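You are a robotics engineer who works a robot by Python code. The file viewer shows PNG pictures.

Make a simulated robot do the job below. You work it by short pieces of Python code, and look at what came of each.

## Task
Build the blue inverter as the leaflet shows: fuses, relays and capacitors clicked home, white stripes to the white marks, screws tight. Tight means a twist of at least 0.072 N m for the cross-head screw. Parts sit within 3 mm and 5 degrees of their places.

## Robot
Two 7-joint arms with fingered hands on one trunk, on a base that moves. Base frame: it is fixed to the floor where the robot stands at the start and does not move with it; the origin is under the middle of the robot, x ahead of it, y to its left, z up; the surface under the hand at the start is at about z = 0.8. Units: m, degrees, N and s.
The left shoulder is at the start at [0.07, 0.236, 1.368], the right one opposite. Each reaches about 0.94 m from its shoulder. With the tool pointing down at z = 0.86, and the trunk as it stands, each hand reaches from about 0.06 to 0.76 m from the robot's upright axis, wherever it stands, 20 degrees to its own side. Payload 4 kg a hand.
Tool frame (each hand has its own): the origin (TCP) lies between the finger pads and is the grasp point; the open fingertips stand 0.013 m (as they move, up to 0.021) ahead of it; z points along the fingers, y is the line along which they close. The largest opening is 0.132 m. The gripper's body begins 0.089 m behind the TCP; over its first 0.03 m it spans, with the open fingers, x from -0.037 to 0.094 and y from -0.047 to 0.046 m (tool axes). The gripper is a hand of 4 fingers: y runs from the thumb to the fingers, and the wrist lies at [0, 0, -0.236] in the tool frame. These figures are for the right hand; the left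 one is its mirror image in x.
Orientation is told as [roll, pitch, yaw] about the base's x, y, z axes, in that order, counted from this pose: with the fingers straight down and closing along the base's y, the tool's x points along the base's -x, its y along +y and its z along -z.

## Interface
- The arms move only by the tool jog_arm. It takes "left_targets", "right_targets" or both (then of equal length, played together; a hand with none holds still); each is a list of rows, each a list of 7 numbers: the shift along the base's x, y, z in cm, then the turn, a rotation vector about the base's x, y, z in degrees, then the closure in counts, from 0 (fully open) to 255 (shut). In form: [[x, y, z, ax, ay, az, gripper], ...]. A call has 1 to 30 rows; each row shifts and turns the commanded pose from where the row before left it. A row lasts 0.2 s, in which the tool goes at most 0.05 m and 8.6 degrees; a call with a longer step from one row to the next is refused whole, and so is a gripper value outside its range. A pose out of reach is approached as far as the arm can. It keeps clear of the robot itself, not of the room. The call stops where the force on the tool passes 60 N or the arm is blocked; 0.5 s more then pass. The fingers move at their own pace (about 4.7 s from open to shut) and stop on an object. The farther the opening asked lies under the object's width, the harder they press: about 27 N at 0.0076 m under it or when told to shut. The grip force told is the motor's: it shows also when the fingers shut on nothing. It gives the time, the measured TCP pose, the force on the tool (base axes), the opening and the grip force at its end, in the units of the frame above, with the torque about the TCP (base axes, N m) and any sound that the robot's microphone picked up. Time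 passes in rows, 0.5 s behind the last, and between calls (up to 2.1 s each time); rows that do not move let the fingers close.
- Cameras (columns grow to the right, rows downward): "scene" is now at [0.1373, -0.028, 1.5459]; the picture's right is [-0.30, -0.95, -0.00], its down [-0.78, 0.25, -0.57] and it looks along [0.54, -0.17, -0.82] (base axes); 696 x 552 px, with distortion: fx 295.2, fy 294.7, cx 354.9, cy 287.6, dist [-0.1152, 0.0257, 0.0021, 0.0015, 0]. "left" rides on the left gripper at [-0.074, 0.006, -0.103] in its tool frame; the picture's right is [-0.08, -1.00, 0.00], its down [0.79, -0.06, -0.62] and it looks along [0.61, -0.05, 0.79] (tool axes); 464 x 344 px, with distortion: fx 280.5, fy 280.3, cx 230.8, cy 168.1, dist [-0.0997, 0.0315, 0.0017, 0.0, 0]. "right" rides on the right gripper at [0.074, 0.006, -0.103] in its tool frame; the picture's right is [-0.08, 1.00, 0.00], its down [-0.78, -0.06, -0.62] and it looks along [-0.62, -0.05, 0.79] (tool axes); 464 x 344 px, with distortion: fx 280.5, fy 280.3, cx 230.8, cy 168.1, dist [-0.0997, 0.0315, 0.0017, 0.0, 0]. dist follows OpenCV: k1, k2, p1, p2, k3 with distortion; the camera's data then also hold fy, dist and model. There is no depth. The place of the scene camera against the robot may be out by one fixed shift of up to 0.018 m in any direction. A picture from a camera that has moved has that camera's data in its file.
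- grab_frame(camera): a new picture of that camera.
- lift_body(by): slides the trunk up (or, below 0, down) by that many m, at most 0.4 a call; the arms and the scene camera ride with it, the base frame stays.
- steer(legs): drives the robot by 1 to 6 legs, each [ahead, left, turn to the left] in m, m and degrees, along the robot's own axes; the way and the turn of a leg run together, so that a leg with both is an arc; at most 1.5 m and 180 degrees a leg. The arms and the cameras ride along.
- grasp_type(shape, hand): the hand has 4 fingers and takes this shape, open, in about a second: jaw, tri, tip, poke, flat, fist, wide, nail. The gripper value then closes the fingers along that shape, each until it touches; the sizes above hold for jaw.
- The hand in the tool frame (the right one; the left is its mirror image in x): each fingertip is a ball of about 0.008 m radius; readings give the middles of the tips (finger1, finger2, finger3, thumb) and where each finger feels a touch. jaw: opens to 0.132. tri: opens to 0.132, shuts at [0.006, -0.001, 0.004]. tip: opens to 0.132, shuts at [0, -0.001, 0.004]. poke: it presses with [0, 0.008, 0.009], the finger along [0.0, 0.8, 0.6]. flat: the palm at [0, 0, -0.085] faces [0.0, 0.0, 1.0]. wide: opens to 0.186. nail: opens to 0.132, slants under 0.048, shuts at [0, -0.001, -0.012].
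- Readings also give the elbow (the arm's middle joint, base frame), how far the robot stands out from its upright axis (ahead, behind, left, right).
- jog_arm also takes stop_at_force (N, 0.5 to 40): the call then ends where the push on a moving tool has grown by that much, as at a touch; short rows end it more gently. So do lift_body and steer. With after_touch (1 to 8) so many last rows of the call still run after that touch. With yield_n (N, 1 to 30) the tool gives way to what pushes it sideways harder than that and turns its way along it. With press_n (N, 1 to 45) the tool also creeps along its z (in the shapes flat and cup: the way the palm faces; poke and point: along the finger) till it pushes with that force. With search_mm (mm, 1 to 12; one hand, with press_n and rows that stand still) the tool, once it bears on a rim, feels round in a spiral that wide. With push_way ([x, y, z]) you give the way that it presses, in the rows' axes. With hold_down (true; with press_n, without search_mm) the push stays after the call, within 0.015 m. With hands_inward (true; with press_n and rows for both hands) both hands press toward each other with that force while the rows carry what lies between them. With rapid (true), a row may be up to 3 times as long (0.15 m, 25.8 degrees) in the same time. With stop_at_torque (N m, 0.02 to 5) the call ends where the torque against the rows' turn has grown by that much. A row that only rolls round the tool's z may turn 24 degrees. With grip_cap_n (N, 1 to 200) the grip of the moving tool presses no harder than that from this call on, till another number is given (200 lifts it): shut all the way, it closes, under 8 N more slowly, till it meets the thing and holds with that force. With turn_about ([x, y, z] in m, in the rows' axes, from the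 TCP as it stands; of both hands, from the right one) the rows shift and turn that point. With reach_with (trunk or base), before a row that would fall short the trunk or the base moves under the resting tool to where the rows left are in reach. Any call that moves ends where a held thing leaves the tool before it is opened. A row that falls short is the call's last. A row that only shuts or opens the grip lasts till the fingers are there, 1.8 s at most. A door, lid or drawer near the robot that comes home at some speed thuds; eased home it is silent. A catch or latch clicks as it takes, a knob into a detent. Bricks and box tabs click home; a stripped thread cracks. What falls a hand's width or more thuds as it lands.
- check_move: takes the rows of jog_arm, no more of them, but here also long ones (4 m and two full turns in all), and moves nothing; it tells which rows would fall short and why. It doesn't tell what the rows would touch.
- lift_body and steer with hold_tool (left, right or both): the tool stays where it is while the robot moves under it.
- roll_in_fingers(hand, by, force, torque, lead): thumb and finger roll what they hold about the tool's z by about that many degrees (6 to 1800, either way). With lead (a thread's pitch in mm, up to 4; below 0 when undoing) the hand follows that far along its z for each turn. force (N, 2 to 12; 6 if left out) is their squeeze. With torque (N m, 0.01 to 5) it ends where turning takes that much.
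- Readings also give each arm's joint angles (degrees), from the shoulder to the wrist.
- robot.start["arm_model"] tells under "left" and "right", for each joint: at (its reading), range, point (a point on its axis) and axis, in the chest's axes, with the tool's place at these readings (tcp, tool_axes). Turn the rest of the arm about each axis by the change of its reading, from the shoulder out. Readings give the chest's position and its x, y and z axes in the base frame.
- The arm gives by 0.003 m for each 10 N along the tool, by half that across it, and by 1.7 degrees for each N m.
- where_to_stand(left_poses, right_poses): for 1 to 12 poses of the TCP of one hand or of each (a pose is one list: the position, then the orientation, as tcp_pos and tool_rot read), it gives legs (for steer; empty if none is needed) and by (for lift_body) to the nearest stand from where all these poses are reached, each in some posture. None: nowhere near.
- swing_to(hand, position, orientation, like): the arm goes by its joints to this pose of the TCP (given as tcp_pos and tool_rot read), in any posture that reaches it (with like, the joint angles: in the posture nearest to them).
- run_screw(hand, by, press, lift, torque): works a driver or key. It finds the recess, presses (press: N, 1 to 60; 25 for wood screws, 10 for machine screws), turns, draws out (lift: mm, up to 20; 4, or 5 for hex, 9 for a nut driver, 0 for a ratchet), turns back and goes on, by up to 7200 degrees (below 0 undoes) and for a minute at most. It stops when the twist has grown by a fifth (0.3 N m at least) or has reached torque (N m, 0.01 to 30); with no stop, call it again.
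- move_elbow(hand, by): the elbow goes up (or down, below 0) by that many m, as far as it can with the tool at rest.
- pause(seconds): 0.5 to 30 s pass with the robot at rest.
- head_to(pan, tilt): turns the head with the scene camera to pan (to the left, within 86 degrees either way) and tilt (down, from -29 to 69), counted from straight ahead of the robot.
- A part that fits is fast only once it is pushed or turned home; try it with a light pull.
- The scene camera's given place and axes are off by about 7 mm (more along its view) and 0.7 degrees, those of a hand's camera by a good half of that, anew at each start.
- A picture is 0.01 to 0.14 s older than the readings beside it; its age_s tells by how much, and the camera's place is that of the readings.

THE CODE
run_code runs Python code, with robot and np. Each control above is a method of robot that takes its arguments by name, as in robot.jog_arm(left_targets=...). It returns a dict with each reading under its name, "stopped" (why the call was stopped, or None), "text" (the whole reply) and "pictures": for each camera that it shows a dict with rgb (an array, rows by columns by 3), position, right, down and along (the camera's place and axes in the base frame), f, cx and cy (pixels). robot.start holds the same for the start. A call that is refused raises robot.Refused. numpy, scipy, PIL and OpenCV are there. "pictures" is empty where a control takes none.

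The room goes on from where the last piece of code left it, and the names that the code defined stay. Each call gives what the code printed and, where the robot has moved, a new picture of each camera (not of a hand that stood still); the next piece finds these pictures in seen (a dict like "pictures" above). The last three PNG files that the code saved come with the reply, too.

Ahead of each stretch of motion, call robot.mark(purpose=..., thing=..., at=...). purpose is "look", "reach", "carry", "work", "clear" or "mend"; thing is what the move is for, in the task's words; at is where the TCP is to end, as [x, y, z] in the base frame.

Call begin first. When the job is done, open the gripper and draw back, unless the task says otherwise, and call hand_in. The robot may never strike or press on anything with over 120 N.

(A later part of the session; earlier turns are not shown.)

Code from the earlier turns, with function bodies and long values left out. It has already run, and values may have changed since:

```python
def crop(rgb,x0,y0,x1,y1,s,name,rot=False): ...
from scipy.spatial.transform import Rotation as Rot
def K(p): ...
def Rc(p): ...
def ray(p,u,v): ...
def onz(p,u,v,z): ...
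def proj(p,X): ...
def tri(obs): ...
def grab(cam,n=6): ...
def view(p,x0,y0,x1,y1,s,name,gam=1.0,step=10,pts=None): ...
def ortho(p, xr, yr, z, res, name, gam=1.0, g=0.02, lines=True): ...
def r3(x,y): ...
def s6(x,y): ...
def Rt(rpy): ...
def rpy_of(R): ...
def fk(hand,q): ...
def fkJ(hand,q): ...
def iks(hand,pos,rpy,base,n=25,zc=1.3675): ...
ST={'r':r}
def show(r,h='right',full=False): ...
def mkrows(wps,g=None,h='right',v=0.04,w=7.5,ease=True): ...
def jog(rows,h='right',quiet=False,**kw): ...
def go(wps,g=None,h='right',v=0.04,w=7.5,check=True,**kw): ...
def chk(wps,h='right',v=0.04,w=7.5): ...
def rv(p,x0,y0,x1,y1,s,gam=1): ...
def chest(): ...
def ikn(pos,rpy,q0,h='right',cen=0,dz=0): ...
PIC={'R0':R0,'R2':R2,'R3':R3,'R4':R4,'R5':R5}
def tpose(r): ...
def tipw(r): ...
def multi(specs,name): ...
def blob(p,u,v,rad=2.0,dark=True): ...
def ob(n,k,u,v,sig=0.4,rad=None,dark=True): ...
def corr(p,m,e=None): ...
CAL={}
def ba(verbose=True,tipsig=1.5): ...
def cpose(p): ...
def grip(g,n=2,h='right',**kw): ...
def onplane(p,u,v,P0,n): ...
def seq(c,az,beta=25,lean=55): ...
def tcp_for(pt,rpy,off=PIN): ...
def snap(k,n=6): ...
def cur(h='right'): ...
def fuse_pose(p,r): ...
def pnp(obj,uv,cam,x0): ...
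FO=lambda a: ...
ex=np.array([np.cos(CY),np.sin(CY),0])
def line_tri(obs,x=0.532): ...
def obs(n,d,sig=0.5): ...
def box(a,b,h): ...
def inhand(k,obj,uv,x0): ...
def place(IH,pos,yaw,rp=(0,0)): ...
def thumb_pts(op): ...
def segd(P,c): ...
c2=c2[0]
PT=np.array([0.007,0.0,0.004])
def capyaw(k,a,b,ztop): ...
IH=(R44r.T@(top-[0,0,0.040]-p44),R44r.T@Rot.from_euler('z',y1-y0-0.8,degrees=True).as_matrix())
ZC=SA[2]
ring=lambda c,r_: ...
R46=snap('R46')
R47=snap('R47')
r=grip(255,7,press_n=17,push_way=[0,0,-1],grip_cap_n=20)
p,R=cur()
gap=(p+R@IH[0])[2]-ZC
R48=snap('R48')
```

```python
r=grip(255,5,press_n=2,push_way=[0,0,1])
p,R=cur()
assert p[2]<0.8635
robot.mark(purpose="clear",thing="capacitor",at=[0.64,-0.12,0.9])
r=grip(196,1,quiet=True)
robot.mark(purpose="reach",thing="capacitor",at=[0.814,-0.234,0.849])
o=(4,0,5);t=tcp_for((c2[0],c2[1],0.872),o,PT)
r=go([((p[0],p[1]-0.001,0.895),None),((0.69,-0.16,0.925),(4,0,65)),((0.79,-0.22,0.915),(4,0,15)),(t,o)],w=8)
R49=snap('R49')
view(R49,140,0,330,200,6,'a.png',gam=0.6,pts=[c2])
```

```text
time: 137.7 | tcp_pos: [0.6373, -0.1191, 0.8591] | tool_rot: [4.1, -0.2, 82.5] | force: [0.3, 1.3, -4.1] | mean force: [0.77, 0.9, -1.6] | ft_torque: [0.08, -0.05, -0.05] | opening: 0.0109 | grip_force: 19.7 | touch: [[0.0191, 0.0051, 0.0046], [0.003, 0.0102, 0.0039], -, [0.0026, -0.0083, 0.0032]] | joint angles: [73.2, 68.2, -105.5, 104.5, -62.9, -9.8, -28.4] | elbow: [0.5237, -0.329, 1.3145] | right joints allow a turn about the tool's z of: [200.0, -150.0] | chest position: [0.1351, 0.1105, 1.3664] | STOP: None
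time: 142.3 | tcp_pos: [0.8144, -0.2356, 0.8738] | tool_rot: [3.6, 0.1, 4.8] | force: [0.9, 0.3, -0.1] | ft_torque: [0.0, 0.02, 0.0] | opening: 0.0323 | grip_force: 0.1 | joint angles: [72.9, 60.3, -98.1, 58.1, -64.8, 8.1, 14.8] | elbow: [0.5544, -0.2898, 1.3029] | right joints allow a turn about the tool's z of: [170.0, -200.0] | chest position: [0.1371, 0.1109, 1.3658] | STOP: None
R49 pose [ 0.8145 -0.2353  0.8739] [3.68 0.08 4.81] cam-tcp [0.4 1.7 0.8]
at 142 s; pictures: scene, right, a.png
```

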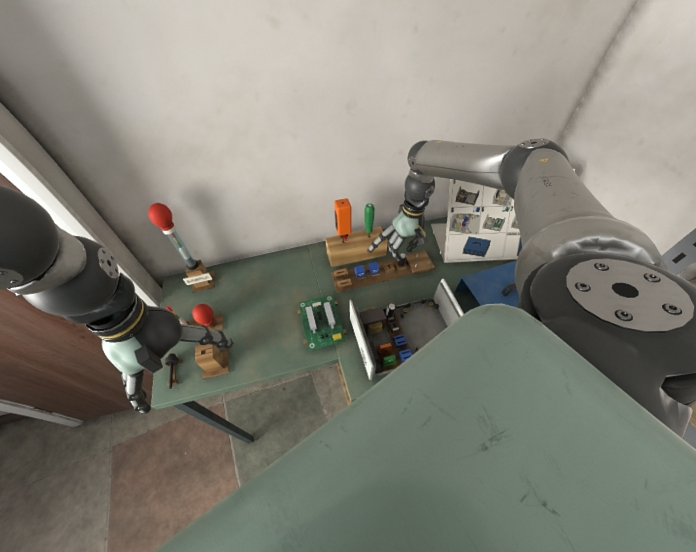

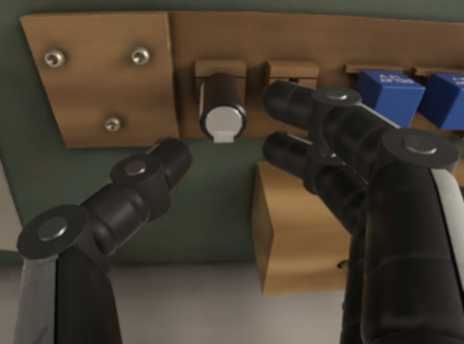

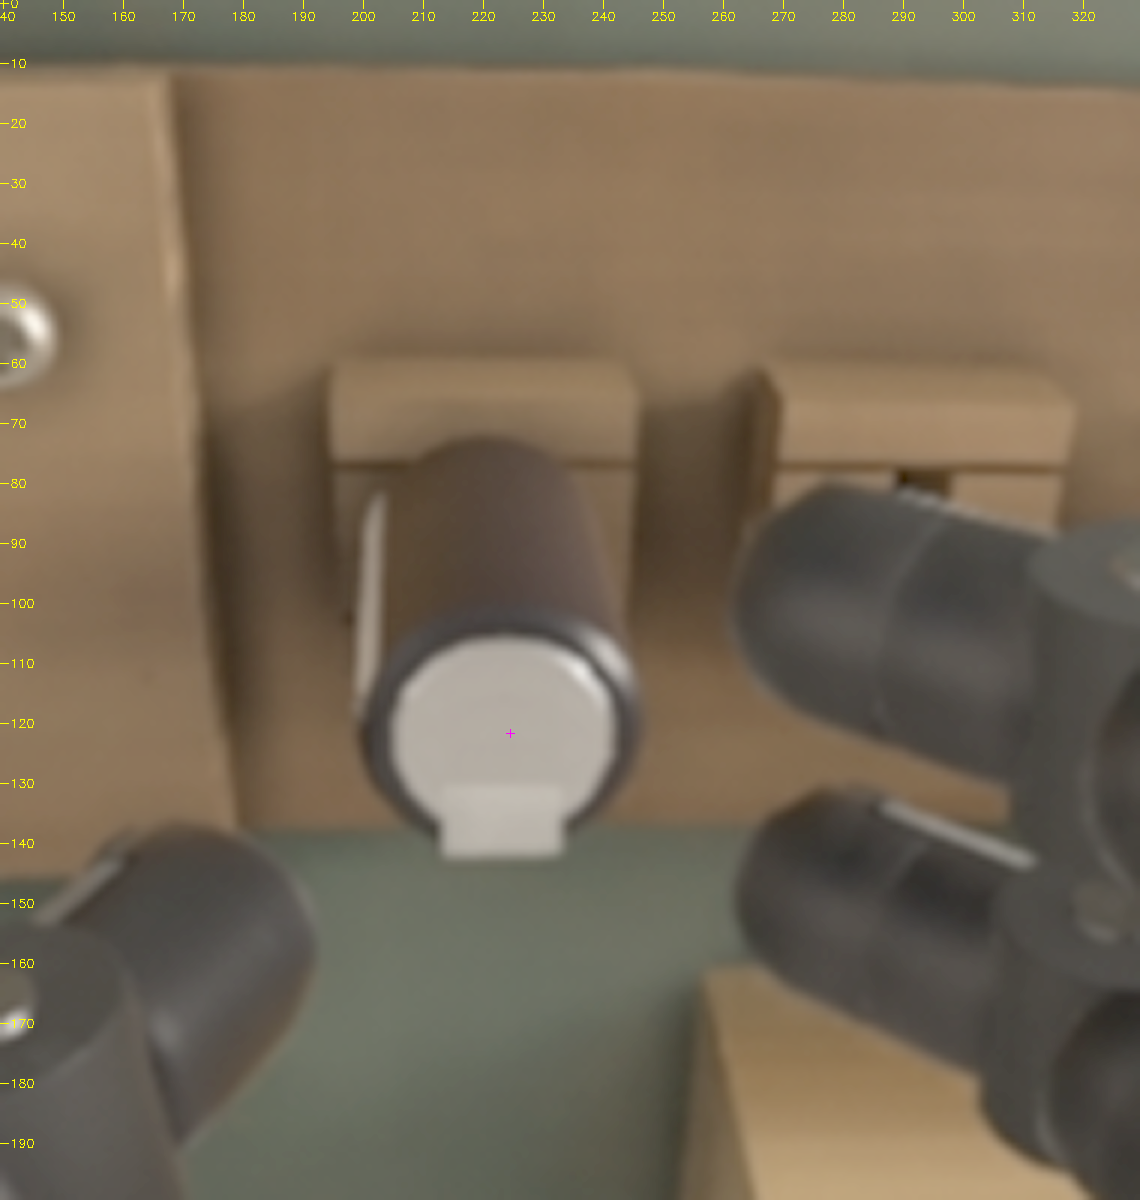

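```python
cc=onz(R49,223.3,121.6,0.8543);print(cc)
t=tcp_for((cc[0],cc[1],0.8445),o,PT)
r=go([(t+[0,0,0.017],o),(t,o)],v=0.012)
R50=snap('R50',4)
r=grip(255,2,grip_cap_n=5);print(r['right_fingertips'])
robot.mark(purpose="carry",thing="capacitor",at=[0.59,-0.124,0.858])
r=jog([[0,0,0,0,0,0,255],[0,0,0.3,0,0,0,255],[0,0,0.6,0,0,0,255],[0,0,0.9,0,0,0,255],[0,0,1.2,0,0,0,255]],grip_cap_n=9);print(r['right_fingertips'])
R51=snap('R51',6)
multi([(R50,185,65,270,185,8,0.5),(R51,185,65,270,185,8,0.5)],'a.png')
```

```text
[ 0.8072 -0.2358  0.8543]
time: 143.5 | tcp_pos: [0.8135, -0.2329, 0.8482] | tool_rot: [4.2, -0.1, 4.8] | force: [-0.2, 0.6, 0.6] | ft_torque: [0.0, 0.0, 0.0] | opening: 0.0323 | grip_force: 0.1 | joint angles: [69.8, 58.4, -98.1, 54.8, -61.7, 9.4, 13.9] | elbow: [0.5534, -0.286, 1.29] | right joints allow a turn about the tool's z of: [180.0, -210.0] | chest position: [0.1368, 0.1109, 1.3657] | STOP: None
R50 pose [ 0.8137 -0.233   0.8482] [ 4.17 -0.17  4.87] cam-tcp [ 1.2 -0.8 -0.2]
time: 146.0 | tcp_pos: [0.8136, -0.2328, 0.8483] | tool_rot: [4.2, -0.1, 4.8] | force: [-1.1, 0.0, -0.3] | mean force: [0.07, 0.02, 0.32] | ft_torque: [0.0, 0.0, 0.02] | opening: 0.0148 | grip_force: 3.9 | touch: [[0.0167, 0.0028, 0.004], [0.0022, 0.0078, 0.0046], -, [0.0033, -0.0119, 0.003]] | joint angles: [69.8, 58.4, -98.1, 54.8, -61.7, 9.4, 13.9] | elbow: [0.5534, -0.286, 1.29] | right joints allow a turn about the tool's z of: [180.0, -210.0] | chest position: [0.1368, 0.1109, 1.3657] | STOP: None
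[[0.0227, 0.007, 0.0051], [-0.0002, 0.0155, 0.0051], [-0.0232, 0.0921, -0.0033], [0.0002, -0.0185, 0.0032]]
time: 147.4 | tcp_pos: [0.8149, -0.2333, 0.879] | tool_rot: [4.2, -0.2, 4.8] | force: [-0.4, 0.8, 0.2] | ft_torque: [-0.02, 0.0, -0.02] | opening: 0.0138 | grip_force: 6.0 | touch: [[0.0167, 0.0031, 0.0036], [0.0023, 0.0078, 0.0036], -, [0.0029, -0.0105, 0.0033]] | joint angles: [72.8, 61.1, -97.0, 59.0, -65.3, 7.8, 14.7] | elbow: [0.5539, -0.2947, 1.3053] | right joints allow a turn about the tool's z of: [170.0, -200.0] | chest position: [0.1356, 0.1108, 1.3639] | STOP: None
[[0.0227, 0.0059, 0.0036], [0.0006, 0.0136, 0.005], [-0.0232, 0.0785, 0.0042], [0.0005, -0.0182, 0.0028]]
R51 pose [ 0.8149 -0.2333  0.8789] [ 4.16 -0.22  4.84] cam-tcp [ 0.  -0.2 -0.6]
at 147 s; pictures: scene, right, a.png
```

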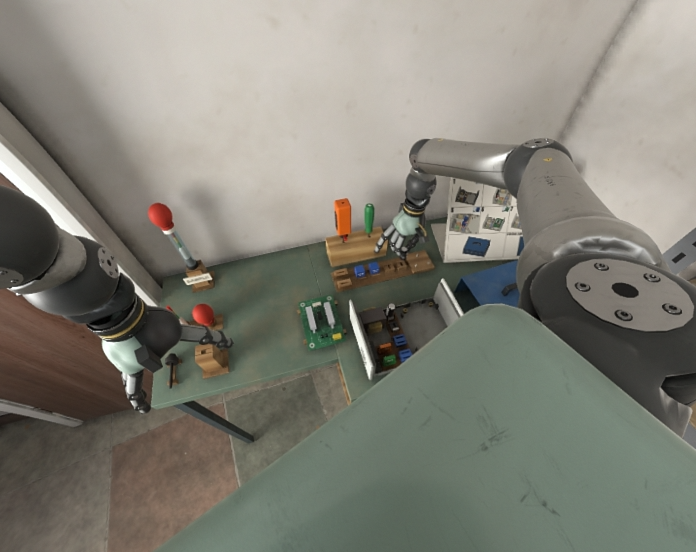

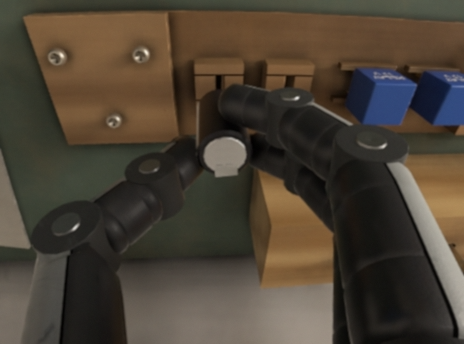

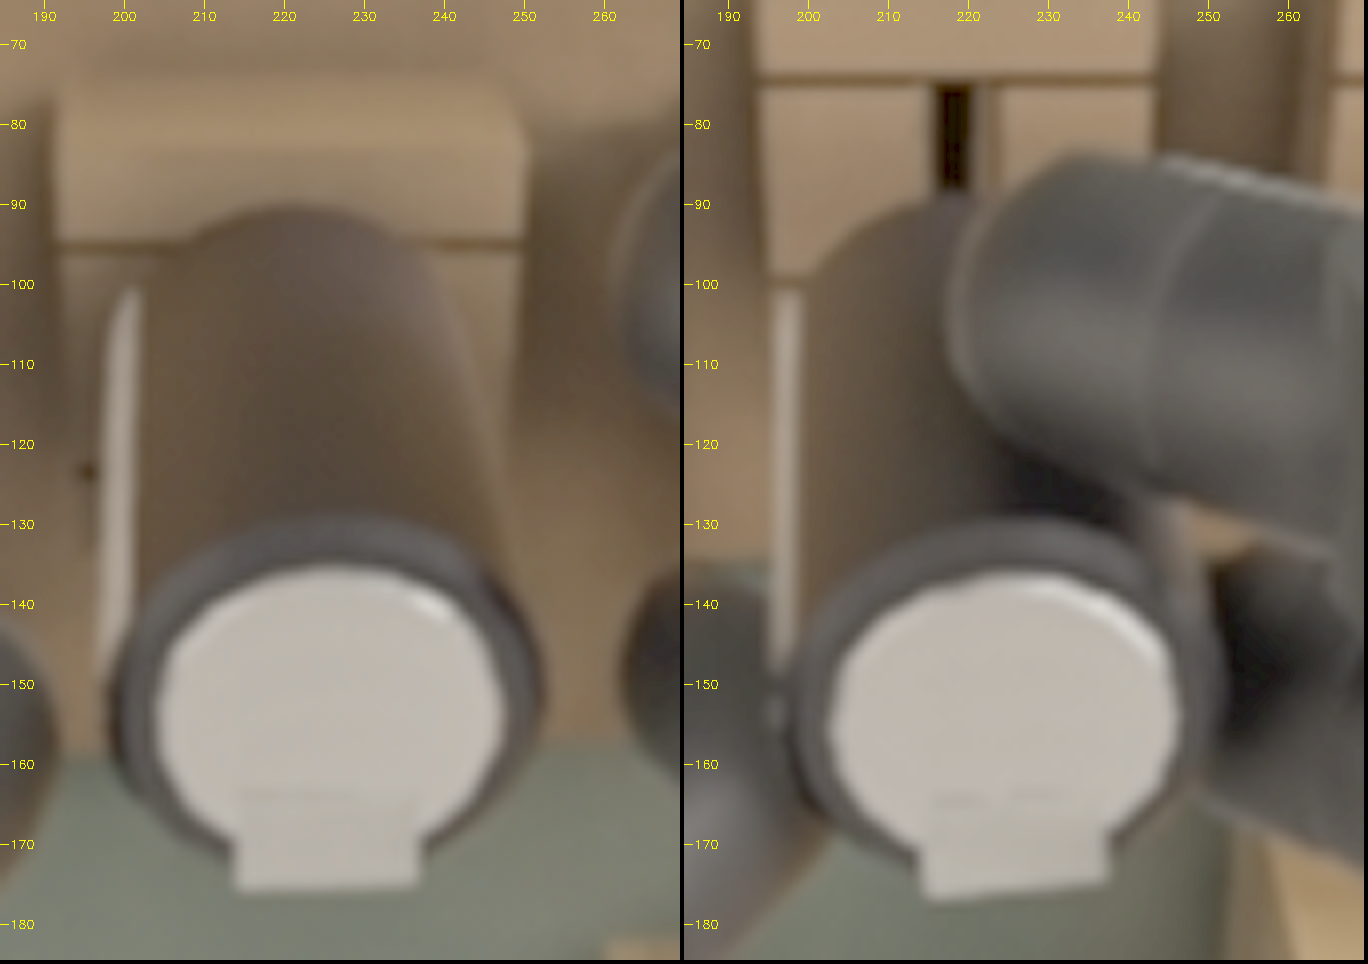

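```python
p50,R50r=cpose(PIC['R50']);p51,R51r=cpose(PIC['R51']);zt=0.8543+p51[2]-p50[2]
y0=capyaw('R50',(213.6,176.2),(237,175.5),0.8543);y1=capyaw('R51',(214.3,177.4),(237.7,174.9),zt);print(y0,y1)
top=onz(R51,224.5,154.2,zt)
IH=(R51r.T@(top+[-0.0005,-0.0007,-0.040]-p51),R51r.T@Rot.from_euler('xyz',[-1,0.5,y1-y0-0.8],degrees=True).as_matrix());print(IH[0])
ZC=0.8255;SA=np.array([0.597,-0.1236,ZC])
t,R=place(IH,SA+[0,0,0.019],180-1.65);print(t,rpy_of(R))
wp=[((0.795,-0.23,0.92),(4,0,25)),((0.70,-0.185,0.94),(4,0,95)),((0.607,-0.135,0.935),(4,0,165)),(t+[0,0,0.03],R),(t,R)]
rows=mkrows(wp,v=0.025,w=8.2);print(len(rows));chk(wp+[(t-[0,0,0.02],None)])
r=go(wp,v=0.025,w=8.2)
R52=snap('R52');S52=snap('S52')
p,R=cpose(PIC['R52']);cb=p+R@IH[0]
multi([(R52,170,45,290,185,8,0.5,list(ring(cb+[0,0,.0005],0.011))),(S52,365,290,425,350,8,0.6)],'a.png')
```

```text
-0.8116580103104383 4.8312485459322545
[ 0.0071 -0.0038  0.0337]
[ 0.5903 -0.1241  0.8784] [  5.1602  -0.7245 178.336 ]
24
26 every row is in reach
right fingertips at the last pose, as now bent (base frame): [[0.612, -0.132, 0.855], [0.589, -0.139, 0.855], [0.564, -0.202, 0.862], [0.59, -0.107, 0.854]]
time: 152.7 | tcp_pos: [0.5893, -0.1243, 0.8785] | tool_rot: [5.1, -1.1, 178.2] | force: [-0.4, -0.1, -1.0] | ft_torque: [0.01, 0.03, -0.03] | opening: 0.0126 | grip_force: 5.9 | touch: [[0.017, 0.0029, 0.0046], [0.0023, 0.0083, 0.0041], -, [0.003, -0.0108, 0.0033]] | joint angles: [78.9, 69.7, -112.9, 117.6, -66.8, -19.5, -112.3] | elbow: [0.5191, -0.3305, 1.3272] | right joints allow a turn about the tool's z of: [280.0, -60.0] | chest position: [0.1356, 0.1108, 1.3673] | STOP: None
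R52 pose [ 0.5896 -0.1242  0.8785] [  5.09  -1.01 178.2 ] cam-tcp [ 2.1  0.4 -0.1]
at 153 s; pictures: scene, right, a.png
```

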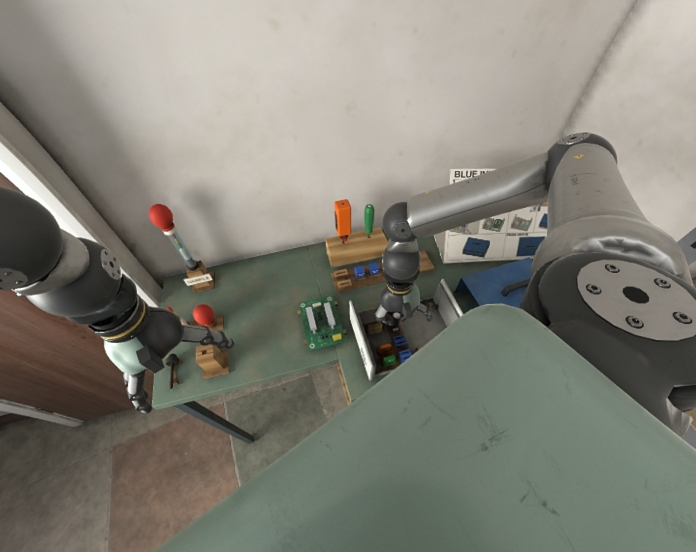

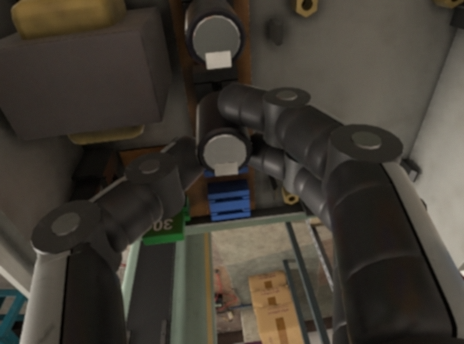

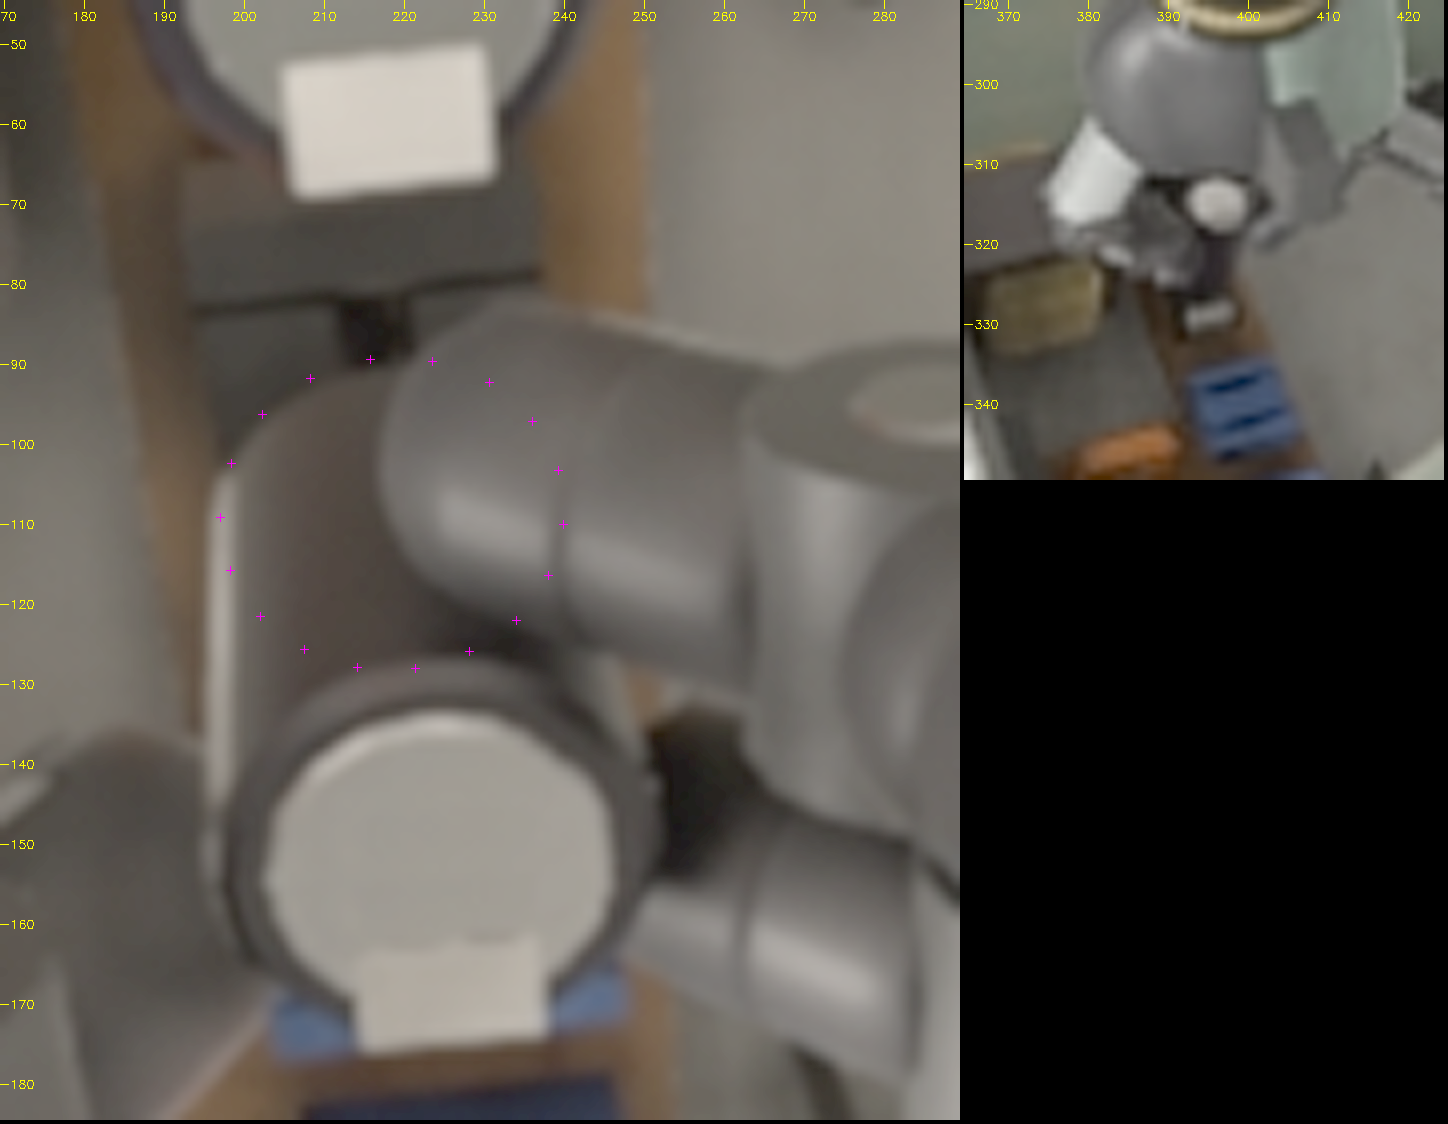

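```python
ob('A1','R52',220.7,80.8,0.6);ob('A2','R52',211,81.8,0.6);ob('A3','R52',193.7,83.7,0.6);ob('A4','R52',237.5,78.5,0.6)
ob('stNL','R52',290.5,196,0.5,2.5)
ba(False);X=CAL['X'];TC=CAL['tool']
for n in ['A1','A2','A3','A4','stNL','stFL']: print(n,X[n],CAL['sd'][n].round(1))
C=corr(PIC['R52'],CAL['m']['R'])
sa=onz(C,215.8,81.2,ZC)-0.00725*ex
p,R=cpose(PIC['R52'])
Ro=Rot.from_euler('y',3.2,degrees=True).as_matrix()@R@IH[1];cb=p+R@IH[0]+[-0.0011,0,0];IH=(R.T@(cb-p),R.T@Ro)
print(sa,cb,Rot.from_matrix(Ro).as_euler('xyz',degrees=True))
t,R=place(IH,sa+[0,0,0.013],180-1.65);print(t,rpy_of(R))
rows=mkrows([(t,R)],v=0.003,w=1.5,ease=False)+[[0,0,-0.2,0,0,0,255]]*7
r=jog(rows,stop_at_force=3)
p,R=cur();gap=(p+R@IH[0])[2]-ZC;print('gap',gap,r['right_fingertips'])
R53=snap('R53')
view(R53,180,55,270,185,8,'a.png',gam=0.5)
```

```text
mount R [ 1.7 -0.2  6.7] [-0.39 -0.23 -0.01] sd [0.3 0.3 0.4] [0.07 0.07 0.07]  S [ 0.2  5.2 -4.1] [-0.05 -0.17  0.64]
A1 [ 0.6041 -0.127   0.8276] [0.3 0.3 0.8]
A2 [ 0.6043 -0.1218  0.8274] [0.3 0.3 0.8]
A3 [ 0.6047 -0.1124  0.8279] [0.3 0.3 0.8]
A4 [ 0.604  -0.1366  0.8275] [0.3 0.3 0.7]
stNL [ 0.5005 -0.1702  0.8231] [0.4 0.4 0.9]
stFL [ 0.6378 -0.1736  0.8191] [0.6 0.4 1.7]
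[ 0.5964 -0.124   0.8255] [ 0.595  -0.1237  0.8445] [  0.027   -3.4839 178.2051]
[ 0.589  -0.1245  0.8721] [  5.0595   2.4739 178.339 ]
time: 154.9 | tcp_pos: [0.5895, -0.125, 0.8661] | tool_rot: [4.8, 2.6, 178.7] | force: [-0.4, -0.1, 0.4] | ft_torque: [0.0, 0.04, -0.01] | opening: 0.0131 | grip_force: 8.1 | touch: [[0.0179, 0.0023, 0.0043], [0.0035, 0.0079, 0.0044], -, [0.0034, -0.0115, 0.0026]] | joint angles: [76.5, 70.3, -113.7, 118.7, -62.5, -25.3, -113.5] | elbow: [0.5132, -0.3365, 1.3217] | right joints allow a turn about the tool's z of: [280.0, -60.0] | chest position: [0.1355, 0.111, 1.3673] | stopped in row 9 (right hand): the force on the tool changed by as much as was asked; the commanded pose now lies on the row's line, as far along as the tool got | STOP: stopped in row 9 (right hand): the force on the tool changed by as much as was asked; the commanded pose now lies on the row's line, as far along as the tool got
gap 0.007078692780358442 [[0.0231, 0.0045, 0.0049], [0.0006, 0.0136, 0.005], [-0.0232, 0.0785, 0.0042], [0.0005, -0.0182, 0.0028]]
R53 pose [ 0.5897 -0.125   0.8661] [  4.77   2.63 178.72] cam-tcp [1.6 0.1 0.3]
at 155 s; pictures: scene, right, a.png
```

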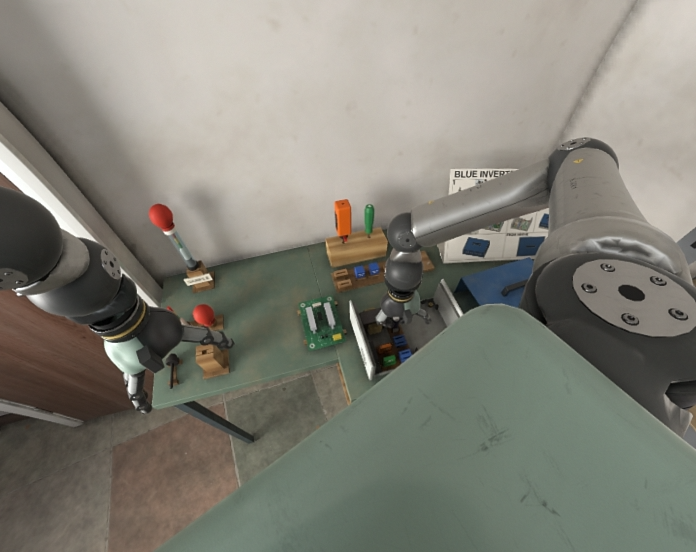

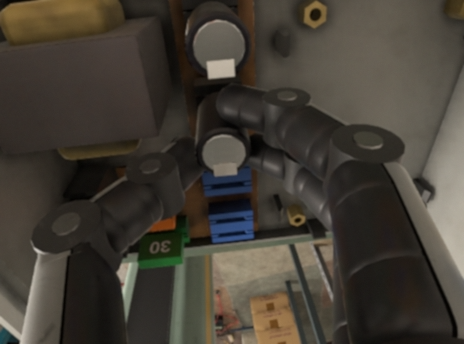

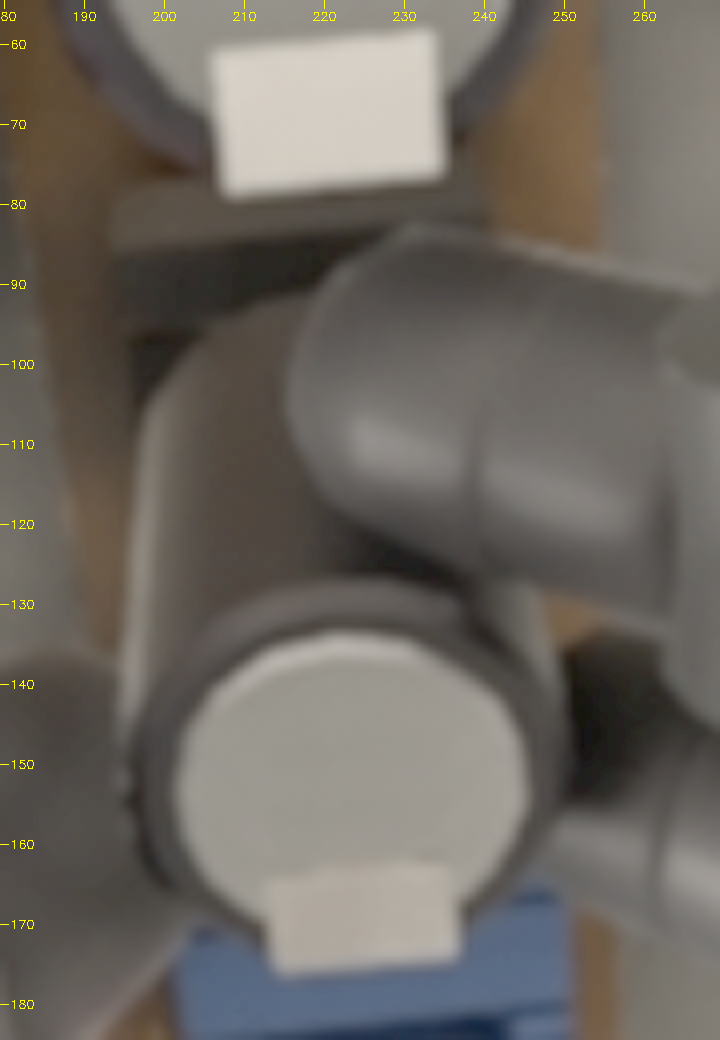

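```python
robot.mark(purpose="work",thing="capacitor",at=[0.5895,-0.1255,0.858])
z0=ST['r']['right_tcp_pos'][2]
r=jog([[0,-0.03,0,0,0,0,255]]*2+[[0,0,0,0,0,0,255]]*4,press_n=10,push_way=[0,0,-1],grip_cap_n=14)
R54=snap('R54',3)
if z0-r['right_tcp_pos'][2]>0.003:
    r=grip(255,8,press_n=17,push_way=[0,0,-1],grip_cap_n=20)
R55=snap('R55')
multi([(R54,180,55,270,185,7,0.5),(R55,180,55,270,185,7,0.5)],'a.png')
```

```text
time: 156.2 | tcp_pos: [0.5895, -0.1254, 0.8622] | tool_rot: [4.6, 2.8, 178.7] | force: [-1.7, -0.2, 8.5] | mean force: [-1.14, 0.37, 7.28] | ft_torque: [0.01, 0.0, -0.04] | opening: 0.0131 | grip_force: 14.6 | touch: [[0.0187, 0.0029, 0.003], [0.0022, 0.0091, 0.004], -, [0.0029, -0.0113, 0.0027]] | joint angles: [75.9, 70.2, -113.7, 118.1, -61.6, -25.5, -114.2] | elbow: [0.5163, -0.3358, 1.3218] | right joints allow a turn about the tool's z of: [290.0, -60.0] | chest position: [0.1337, 0.1115, 1.3681] | STOP: None
R54 pose [ 0.5898 -0.1253  0.8621] [  4.64   2.82 178.67] cam-tcp [ 2.3  0.5 -0.7]
time: 158.0 | tcp_pos: [0.59, -0.1239, 0.8569] | tool_rot: [4.7, 2.9, 178.6] | force: [-0.8, -1.1, 16.5] | mean force: [-1.06, 0.15, 12.31] | ft_torque: [0.01, -0.07, -0.06] | opening: 0.0135 | grip_force: 19.5 | touch: [[0.0186, 0.0024, 0.0043], [0.0028, 0.0094, 0.0044], -, [0.0032, -0.01, 0.0023]] | joint angles: [75.2, 69.8, -113.8, 117.5, -60.8, -25.9, -114.4] | elbow: [0.5137, -0.3355, 1.3189] | right joints allow a turn about the tool's z of: [290.0, -60.0] | chest position: [0.1336, 0.1106, 1.3673] | heard: snap | STOP: None
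R55 pose [ 0.5901 -0.1241  0.8571] [  4.74   2.95 178.54] cam-tcp [ 0.9 -1.1  1.6]
at 158 s; pictures: scene, right, a.png
```

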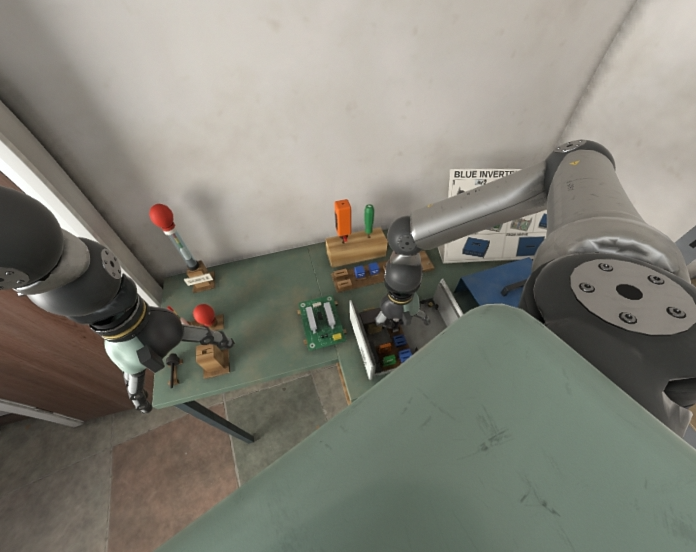

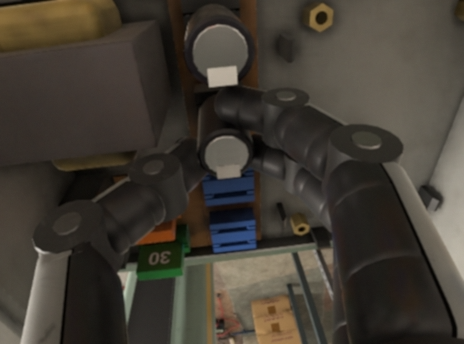

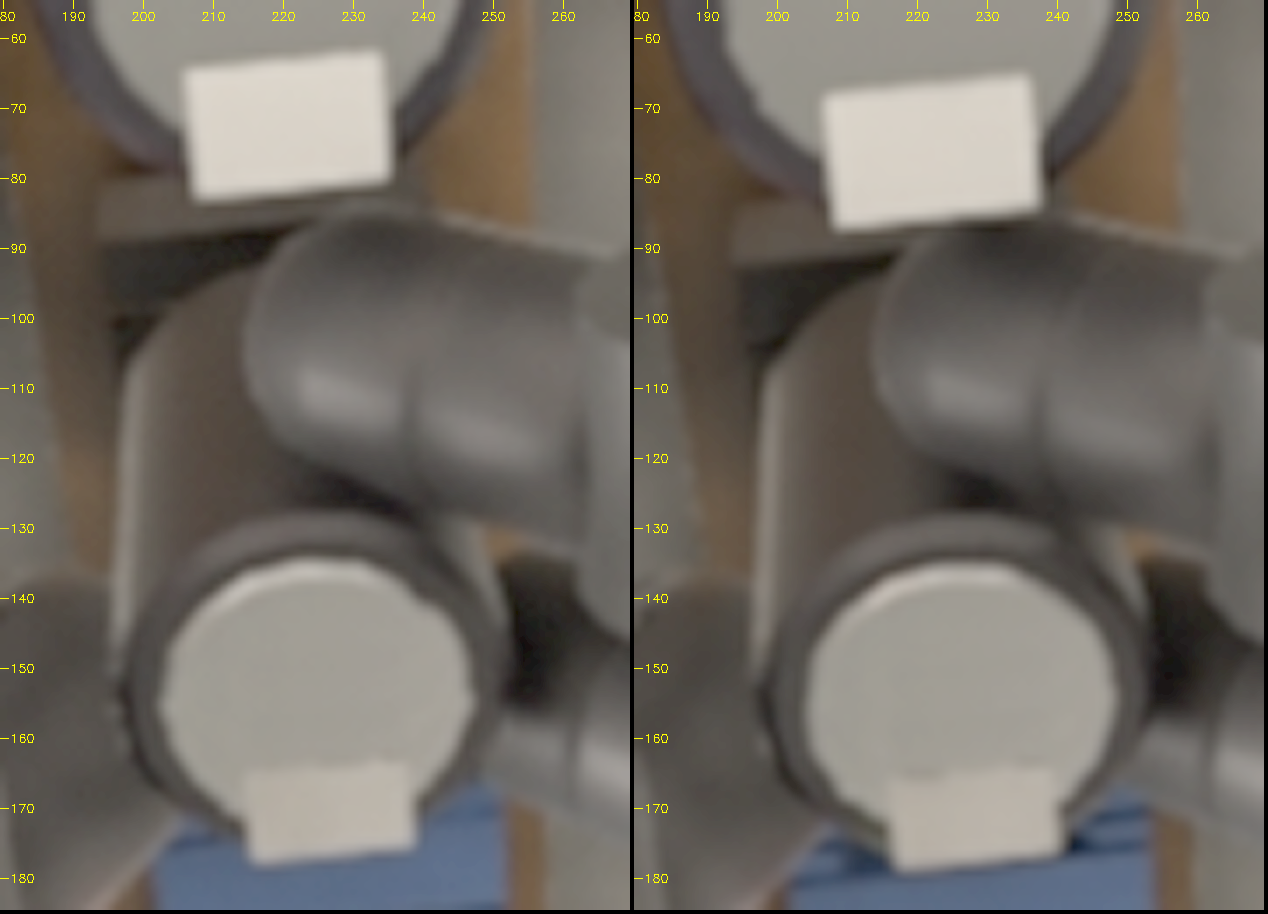

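```python
r=grip(255,5,press_n=2,push_way=[0,0,1])
multi([(CAL['R51'],335,55,464,135,6,0.7),(CAL['R41'],200,135,270,250,5,0.7),(CAL['R34'],230,0,320,50,6,0.7),(CAL['R26'],125,0,215,65,6,0.7)],'a.png')
multi([(CAL['R45'],330,20,464,110,7,0.6),(CAL['R53'],195,160,265,250,6,0.5),(CAL['R38'],65,0,255,75,6,0.6)],'b.png')
multi([(CAL['R34'],0,80,60,185,6,0.7),(CAL['R37'],0,65,65,210,5,0.7),(CAL['R40'],175,285,255,344,7,0.7)],'c.png')
```

```text
time: 159.2 | tcp_pos: [0.5898, -0.1244, 0.8605] | tool_rot: [4.9, 2.6, 178.5] | force: [0.2, 1.9, -5.1] | mean force: [-0.06, 0.94, -1.83] | ft_torque: [0.08, 0.02, -0.05] | opening: 0.0128 | grip_force: 19.8 | touch: [[0.0184, 0.0019, 0.0045], [0.0032, 0.0096, 0.0032], -, [0.003, -0.0115, 0.0035]] | joint angles: [75.5, 70.1, -113.5, 118.0, -61.6, -25.5, -114.1] | elbow: [0.5141, -0.3387, 1.3204] | right joints allow a turn about the tool's z of: [290.0, -60.0] | chest position: [0.1356, 0.1115, 1.3677] | STOP: None
at 159 s; pictures: scene, a.png, b.png, c.png
```

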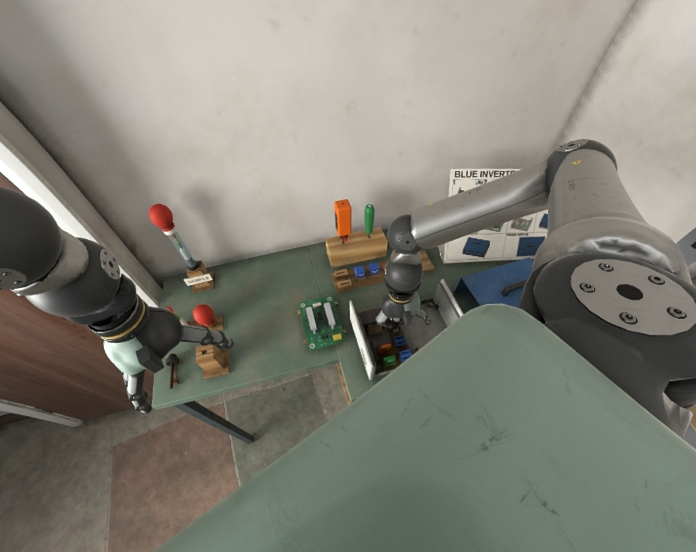

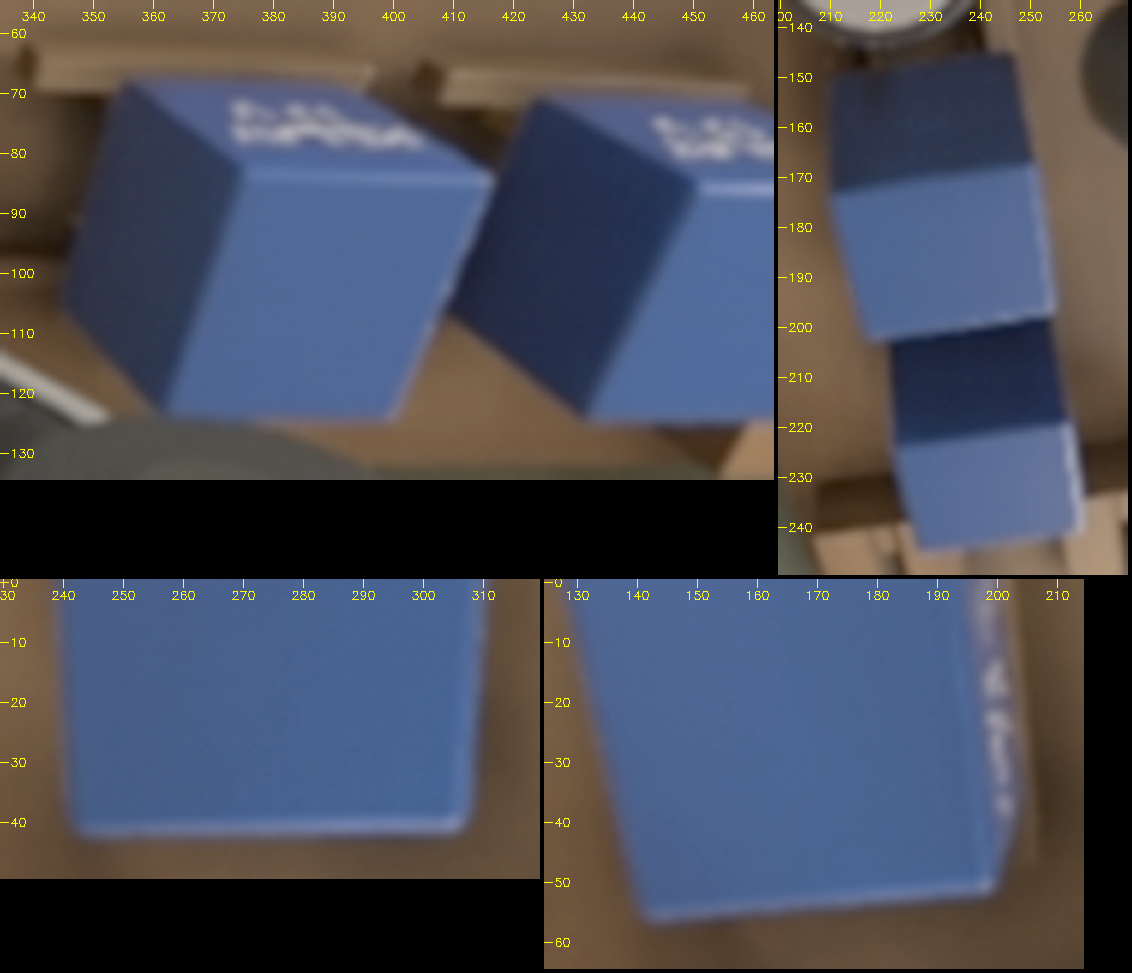

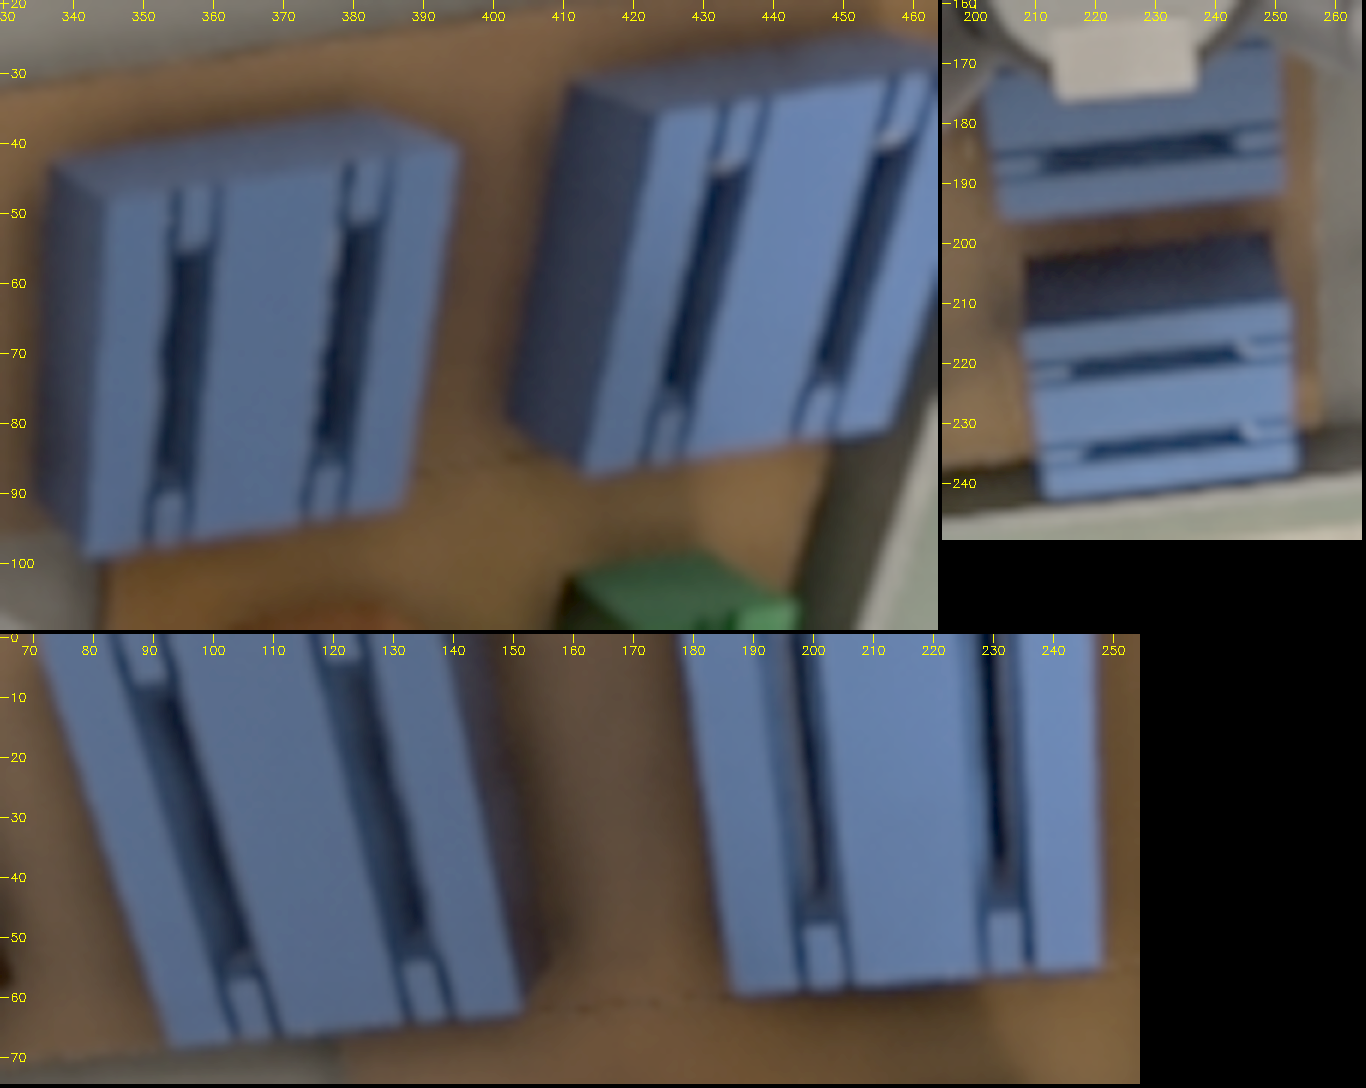

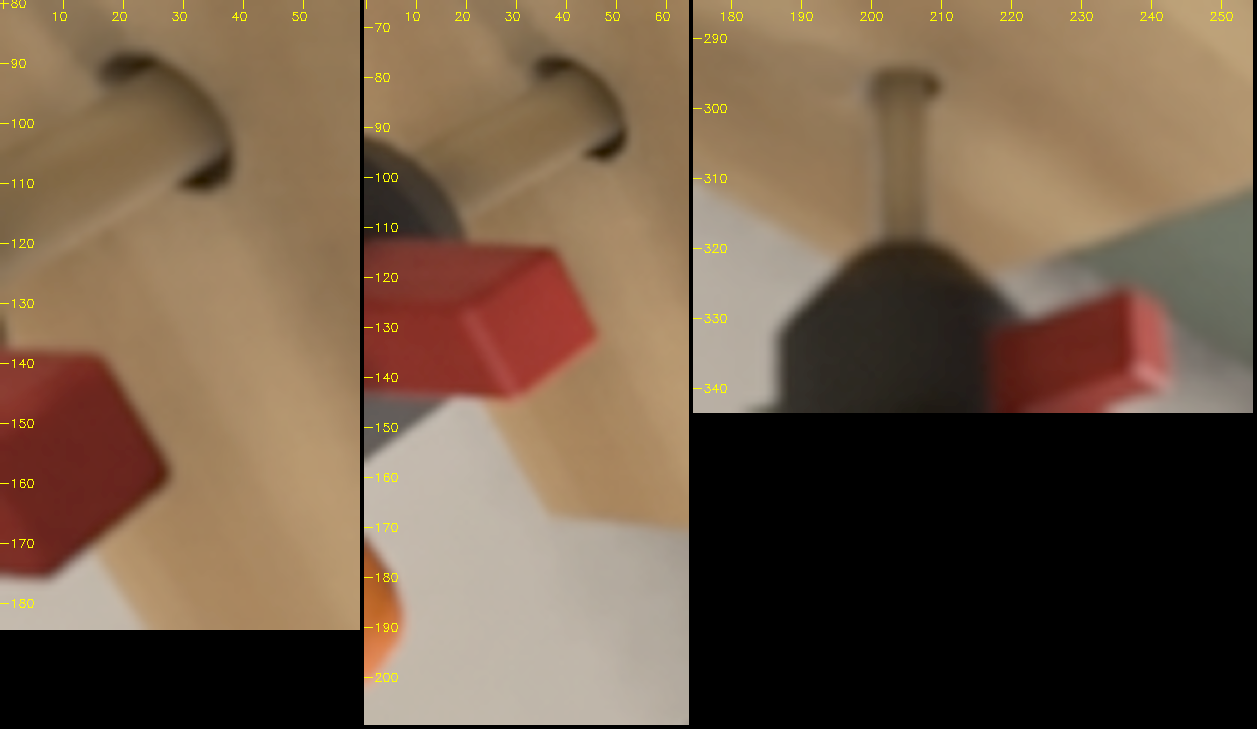

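```python
obs('rRNR',{'R51':(374.7,82.5),'R41':(251,166.8)});obs('rRNL',{'R51':(417.3,84.3),'R41':(255.5,197.5)});obs('rRFL',{'R51':(399.7,124.8),'R41':(217.3,203.3)});obs('rRNRb',{'R51':(355,67.5),'R41':(246.3,144.8)})
obs('rLNR',{'R51':(450.5,85.3),'R41':(258.3,218.5)});obs('rLFR',{'R51':(431,124.7),'R41':(222.5,224)})
obs('rLFL',{'R41':(227.3,245),'R34':(241.5,42.7),'R26':(140.7,57)});obs('rLNL',{'R41':(261,241),'R34':(307.8,41.7),'R26':(199.8,52)})
obs('sF1',{'R45':(341,100),'R38':(92.5,69),'R4':(261.3,97.5),'R30':(158.7,60.3)});obs('sF2',{'R45':(387,92),'R38':(152,63),'R53':(204,196.3),'R4':(294.3,91.3),'R30':(219.3,53.7)})
obs('sF3',{'R45':(395.3,40.3),'R53':(252,191.5),'R4':(289.8,57.5)});obs('sF4',{'R45':(344.5,48),'R4':(256.5,64.3)})
obs('sN1',{'R45':(412.3,87.7),'R38':(186.3,60.2),'R53':(207.7,214),'R4':(311.3,87.8),'R30':(253.7,49.7)});obs('sN2',{'R45':(456.5,81),'R38':(248.3,55.3),'R53':(211,243.3),'R4':(343.7,81.7),'R30':(313.7,45)})
obs('sN3',{'R53':(254.3,238),'R4':(343.7,46.7)});obs('sN4',{'R45':(423,35.7),'R53':(252.5,209.5),'R4':(309,53.3)})
obs('dHole',{'R34':(26.5,100),'R37':(42.5,86.3),'R40':(204.5,296.8)},0.7)
obs('bar1',{'R34':(28,158.5),'R37':(46.5,131.7)});obs('bar2',{'R34':(16,138.5),'R37':(37.5,114),'R40':(236.5,325.3)});obs('bar3',{'R37':(19.5,126.5),'R40':(238,338.5)})
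obs('sc1',{'R49':(141,56.3),'R51':(141,55.3)},1.0);obs('sc2',{'R49':(54.5,59),'R51':(58,57.5)},1.0);obs('sc3',{'R49':(113,124.5),'R51':(113.5,121.5)},1.0)
ba(False);X=CAL['X'];TC=CAL['tool']
for n in X:
    if n[0] in 'rs' or n[:3] in('bar','dHo','dTo'): print(n,X[n],CAL['sd'][n].round(1))
```

```text
mount R [ 1.5 -0.2  6.8] [-0.37 -0.22 -0.02] sd [0.3 0.3 0.4] [0.07 0.07 0.06]  S [-0.3  6.  -4.1] [-0.11 -0.21  0.62]
bar1 [ 0.8789 -0.0658  0.903 ] [2.7 1.4 2. ]
bar2 [ 0.8773 -0.0736  0.9041] [0.9 0.5 0.7]
bar3 [ 0.8766 -0.0737  0.9131] [0.9 0.6 0.7]
dHole [ 0.908  -0.0708  0.8705] [1.  0.5 1. ]
dTop [ 0.9111 -0.071   1.0234] [3.2 0.7 2.1]
rLFL [ 0.8229 -0.08    0.8393] [0.4 0.4 0.9]
rLFR [ 0.8221 -0.1055  0.8399] [0.7 1.9 1.9]
rLNL [ 0.797  -0.0798  0.8403] [0.3 0.4 0.9]
rLNR [ 0.7965 -0.1056  0.8405] [0.5 1.8 1.8]
rRFL [ 0.8215 -0.1277  0.8409] [0.7 1.6 1.8]
rRNL [ 0.7961 -0.1268  0.8407] [0.5 1.5 1.8]
rRNR [ 0.7959 -0.1516  0.8394] [0.4 1.2 1.7]
rRNRb [ 0.7962 -0.1508  0.8133] [0.5 1.3 2.1]
sF1 [ 0.5671 -0.1081  0.8288] [0.3 0.3 0.8]
sF2 [ 0.5383 -0.1072  0.8288] [0.3 0.3 0.7]
sF3 [ 0.5378 -0.1382  0.8297] [0.5 0.3 0.9]
sF4 [ 0.5661 -0.1391  0.8292] [0.5 0.5 1.5]
sHole [ 0.9068 -0.1559  0.8709] [5.5 1.  5.8]
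sN1 [ 0.5222 -0.1068  0.8288] [0.3 0.3 0.8]
sN2 [ 0.4934 -0.1057  0.8293] [0.4 0.4 0.8]
sN3 [ 0.493  -0.1371  0.8299] [0.6 0.4 1. ]
sN4 [ 0.5216 -0.1376  0.8292] [0.5 0.4 0.9]
sTop [ 0.92   -0.1541  0.9885] [4.8 0.6 3.5]
sc1 [ 0.7871 -0.2778  0.8149] [0.8 0.6 1.9]
sc2 [ 0.7865 -0.3246  0.8142] [0.7 0.9 1.7]
sc3 [ 0.8271 -0.3017  0.8156] [1.3 0.9 2.1]
stFL [ 0.6377 -0.1737  0.8194] [0.6 0.4 1.7]
stNL [ 0.5006 -0.1702  0.8232] [0.4 0.3 0.8]
at 159 s; pictures: none, as the robot has not moved
```

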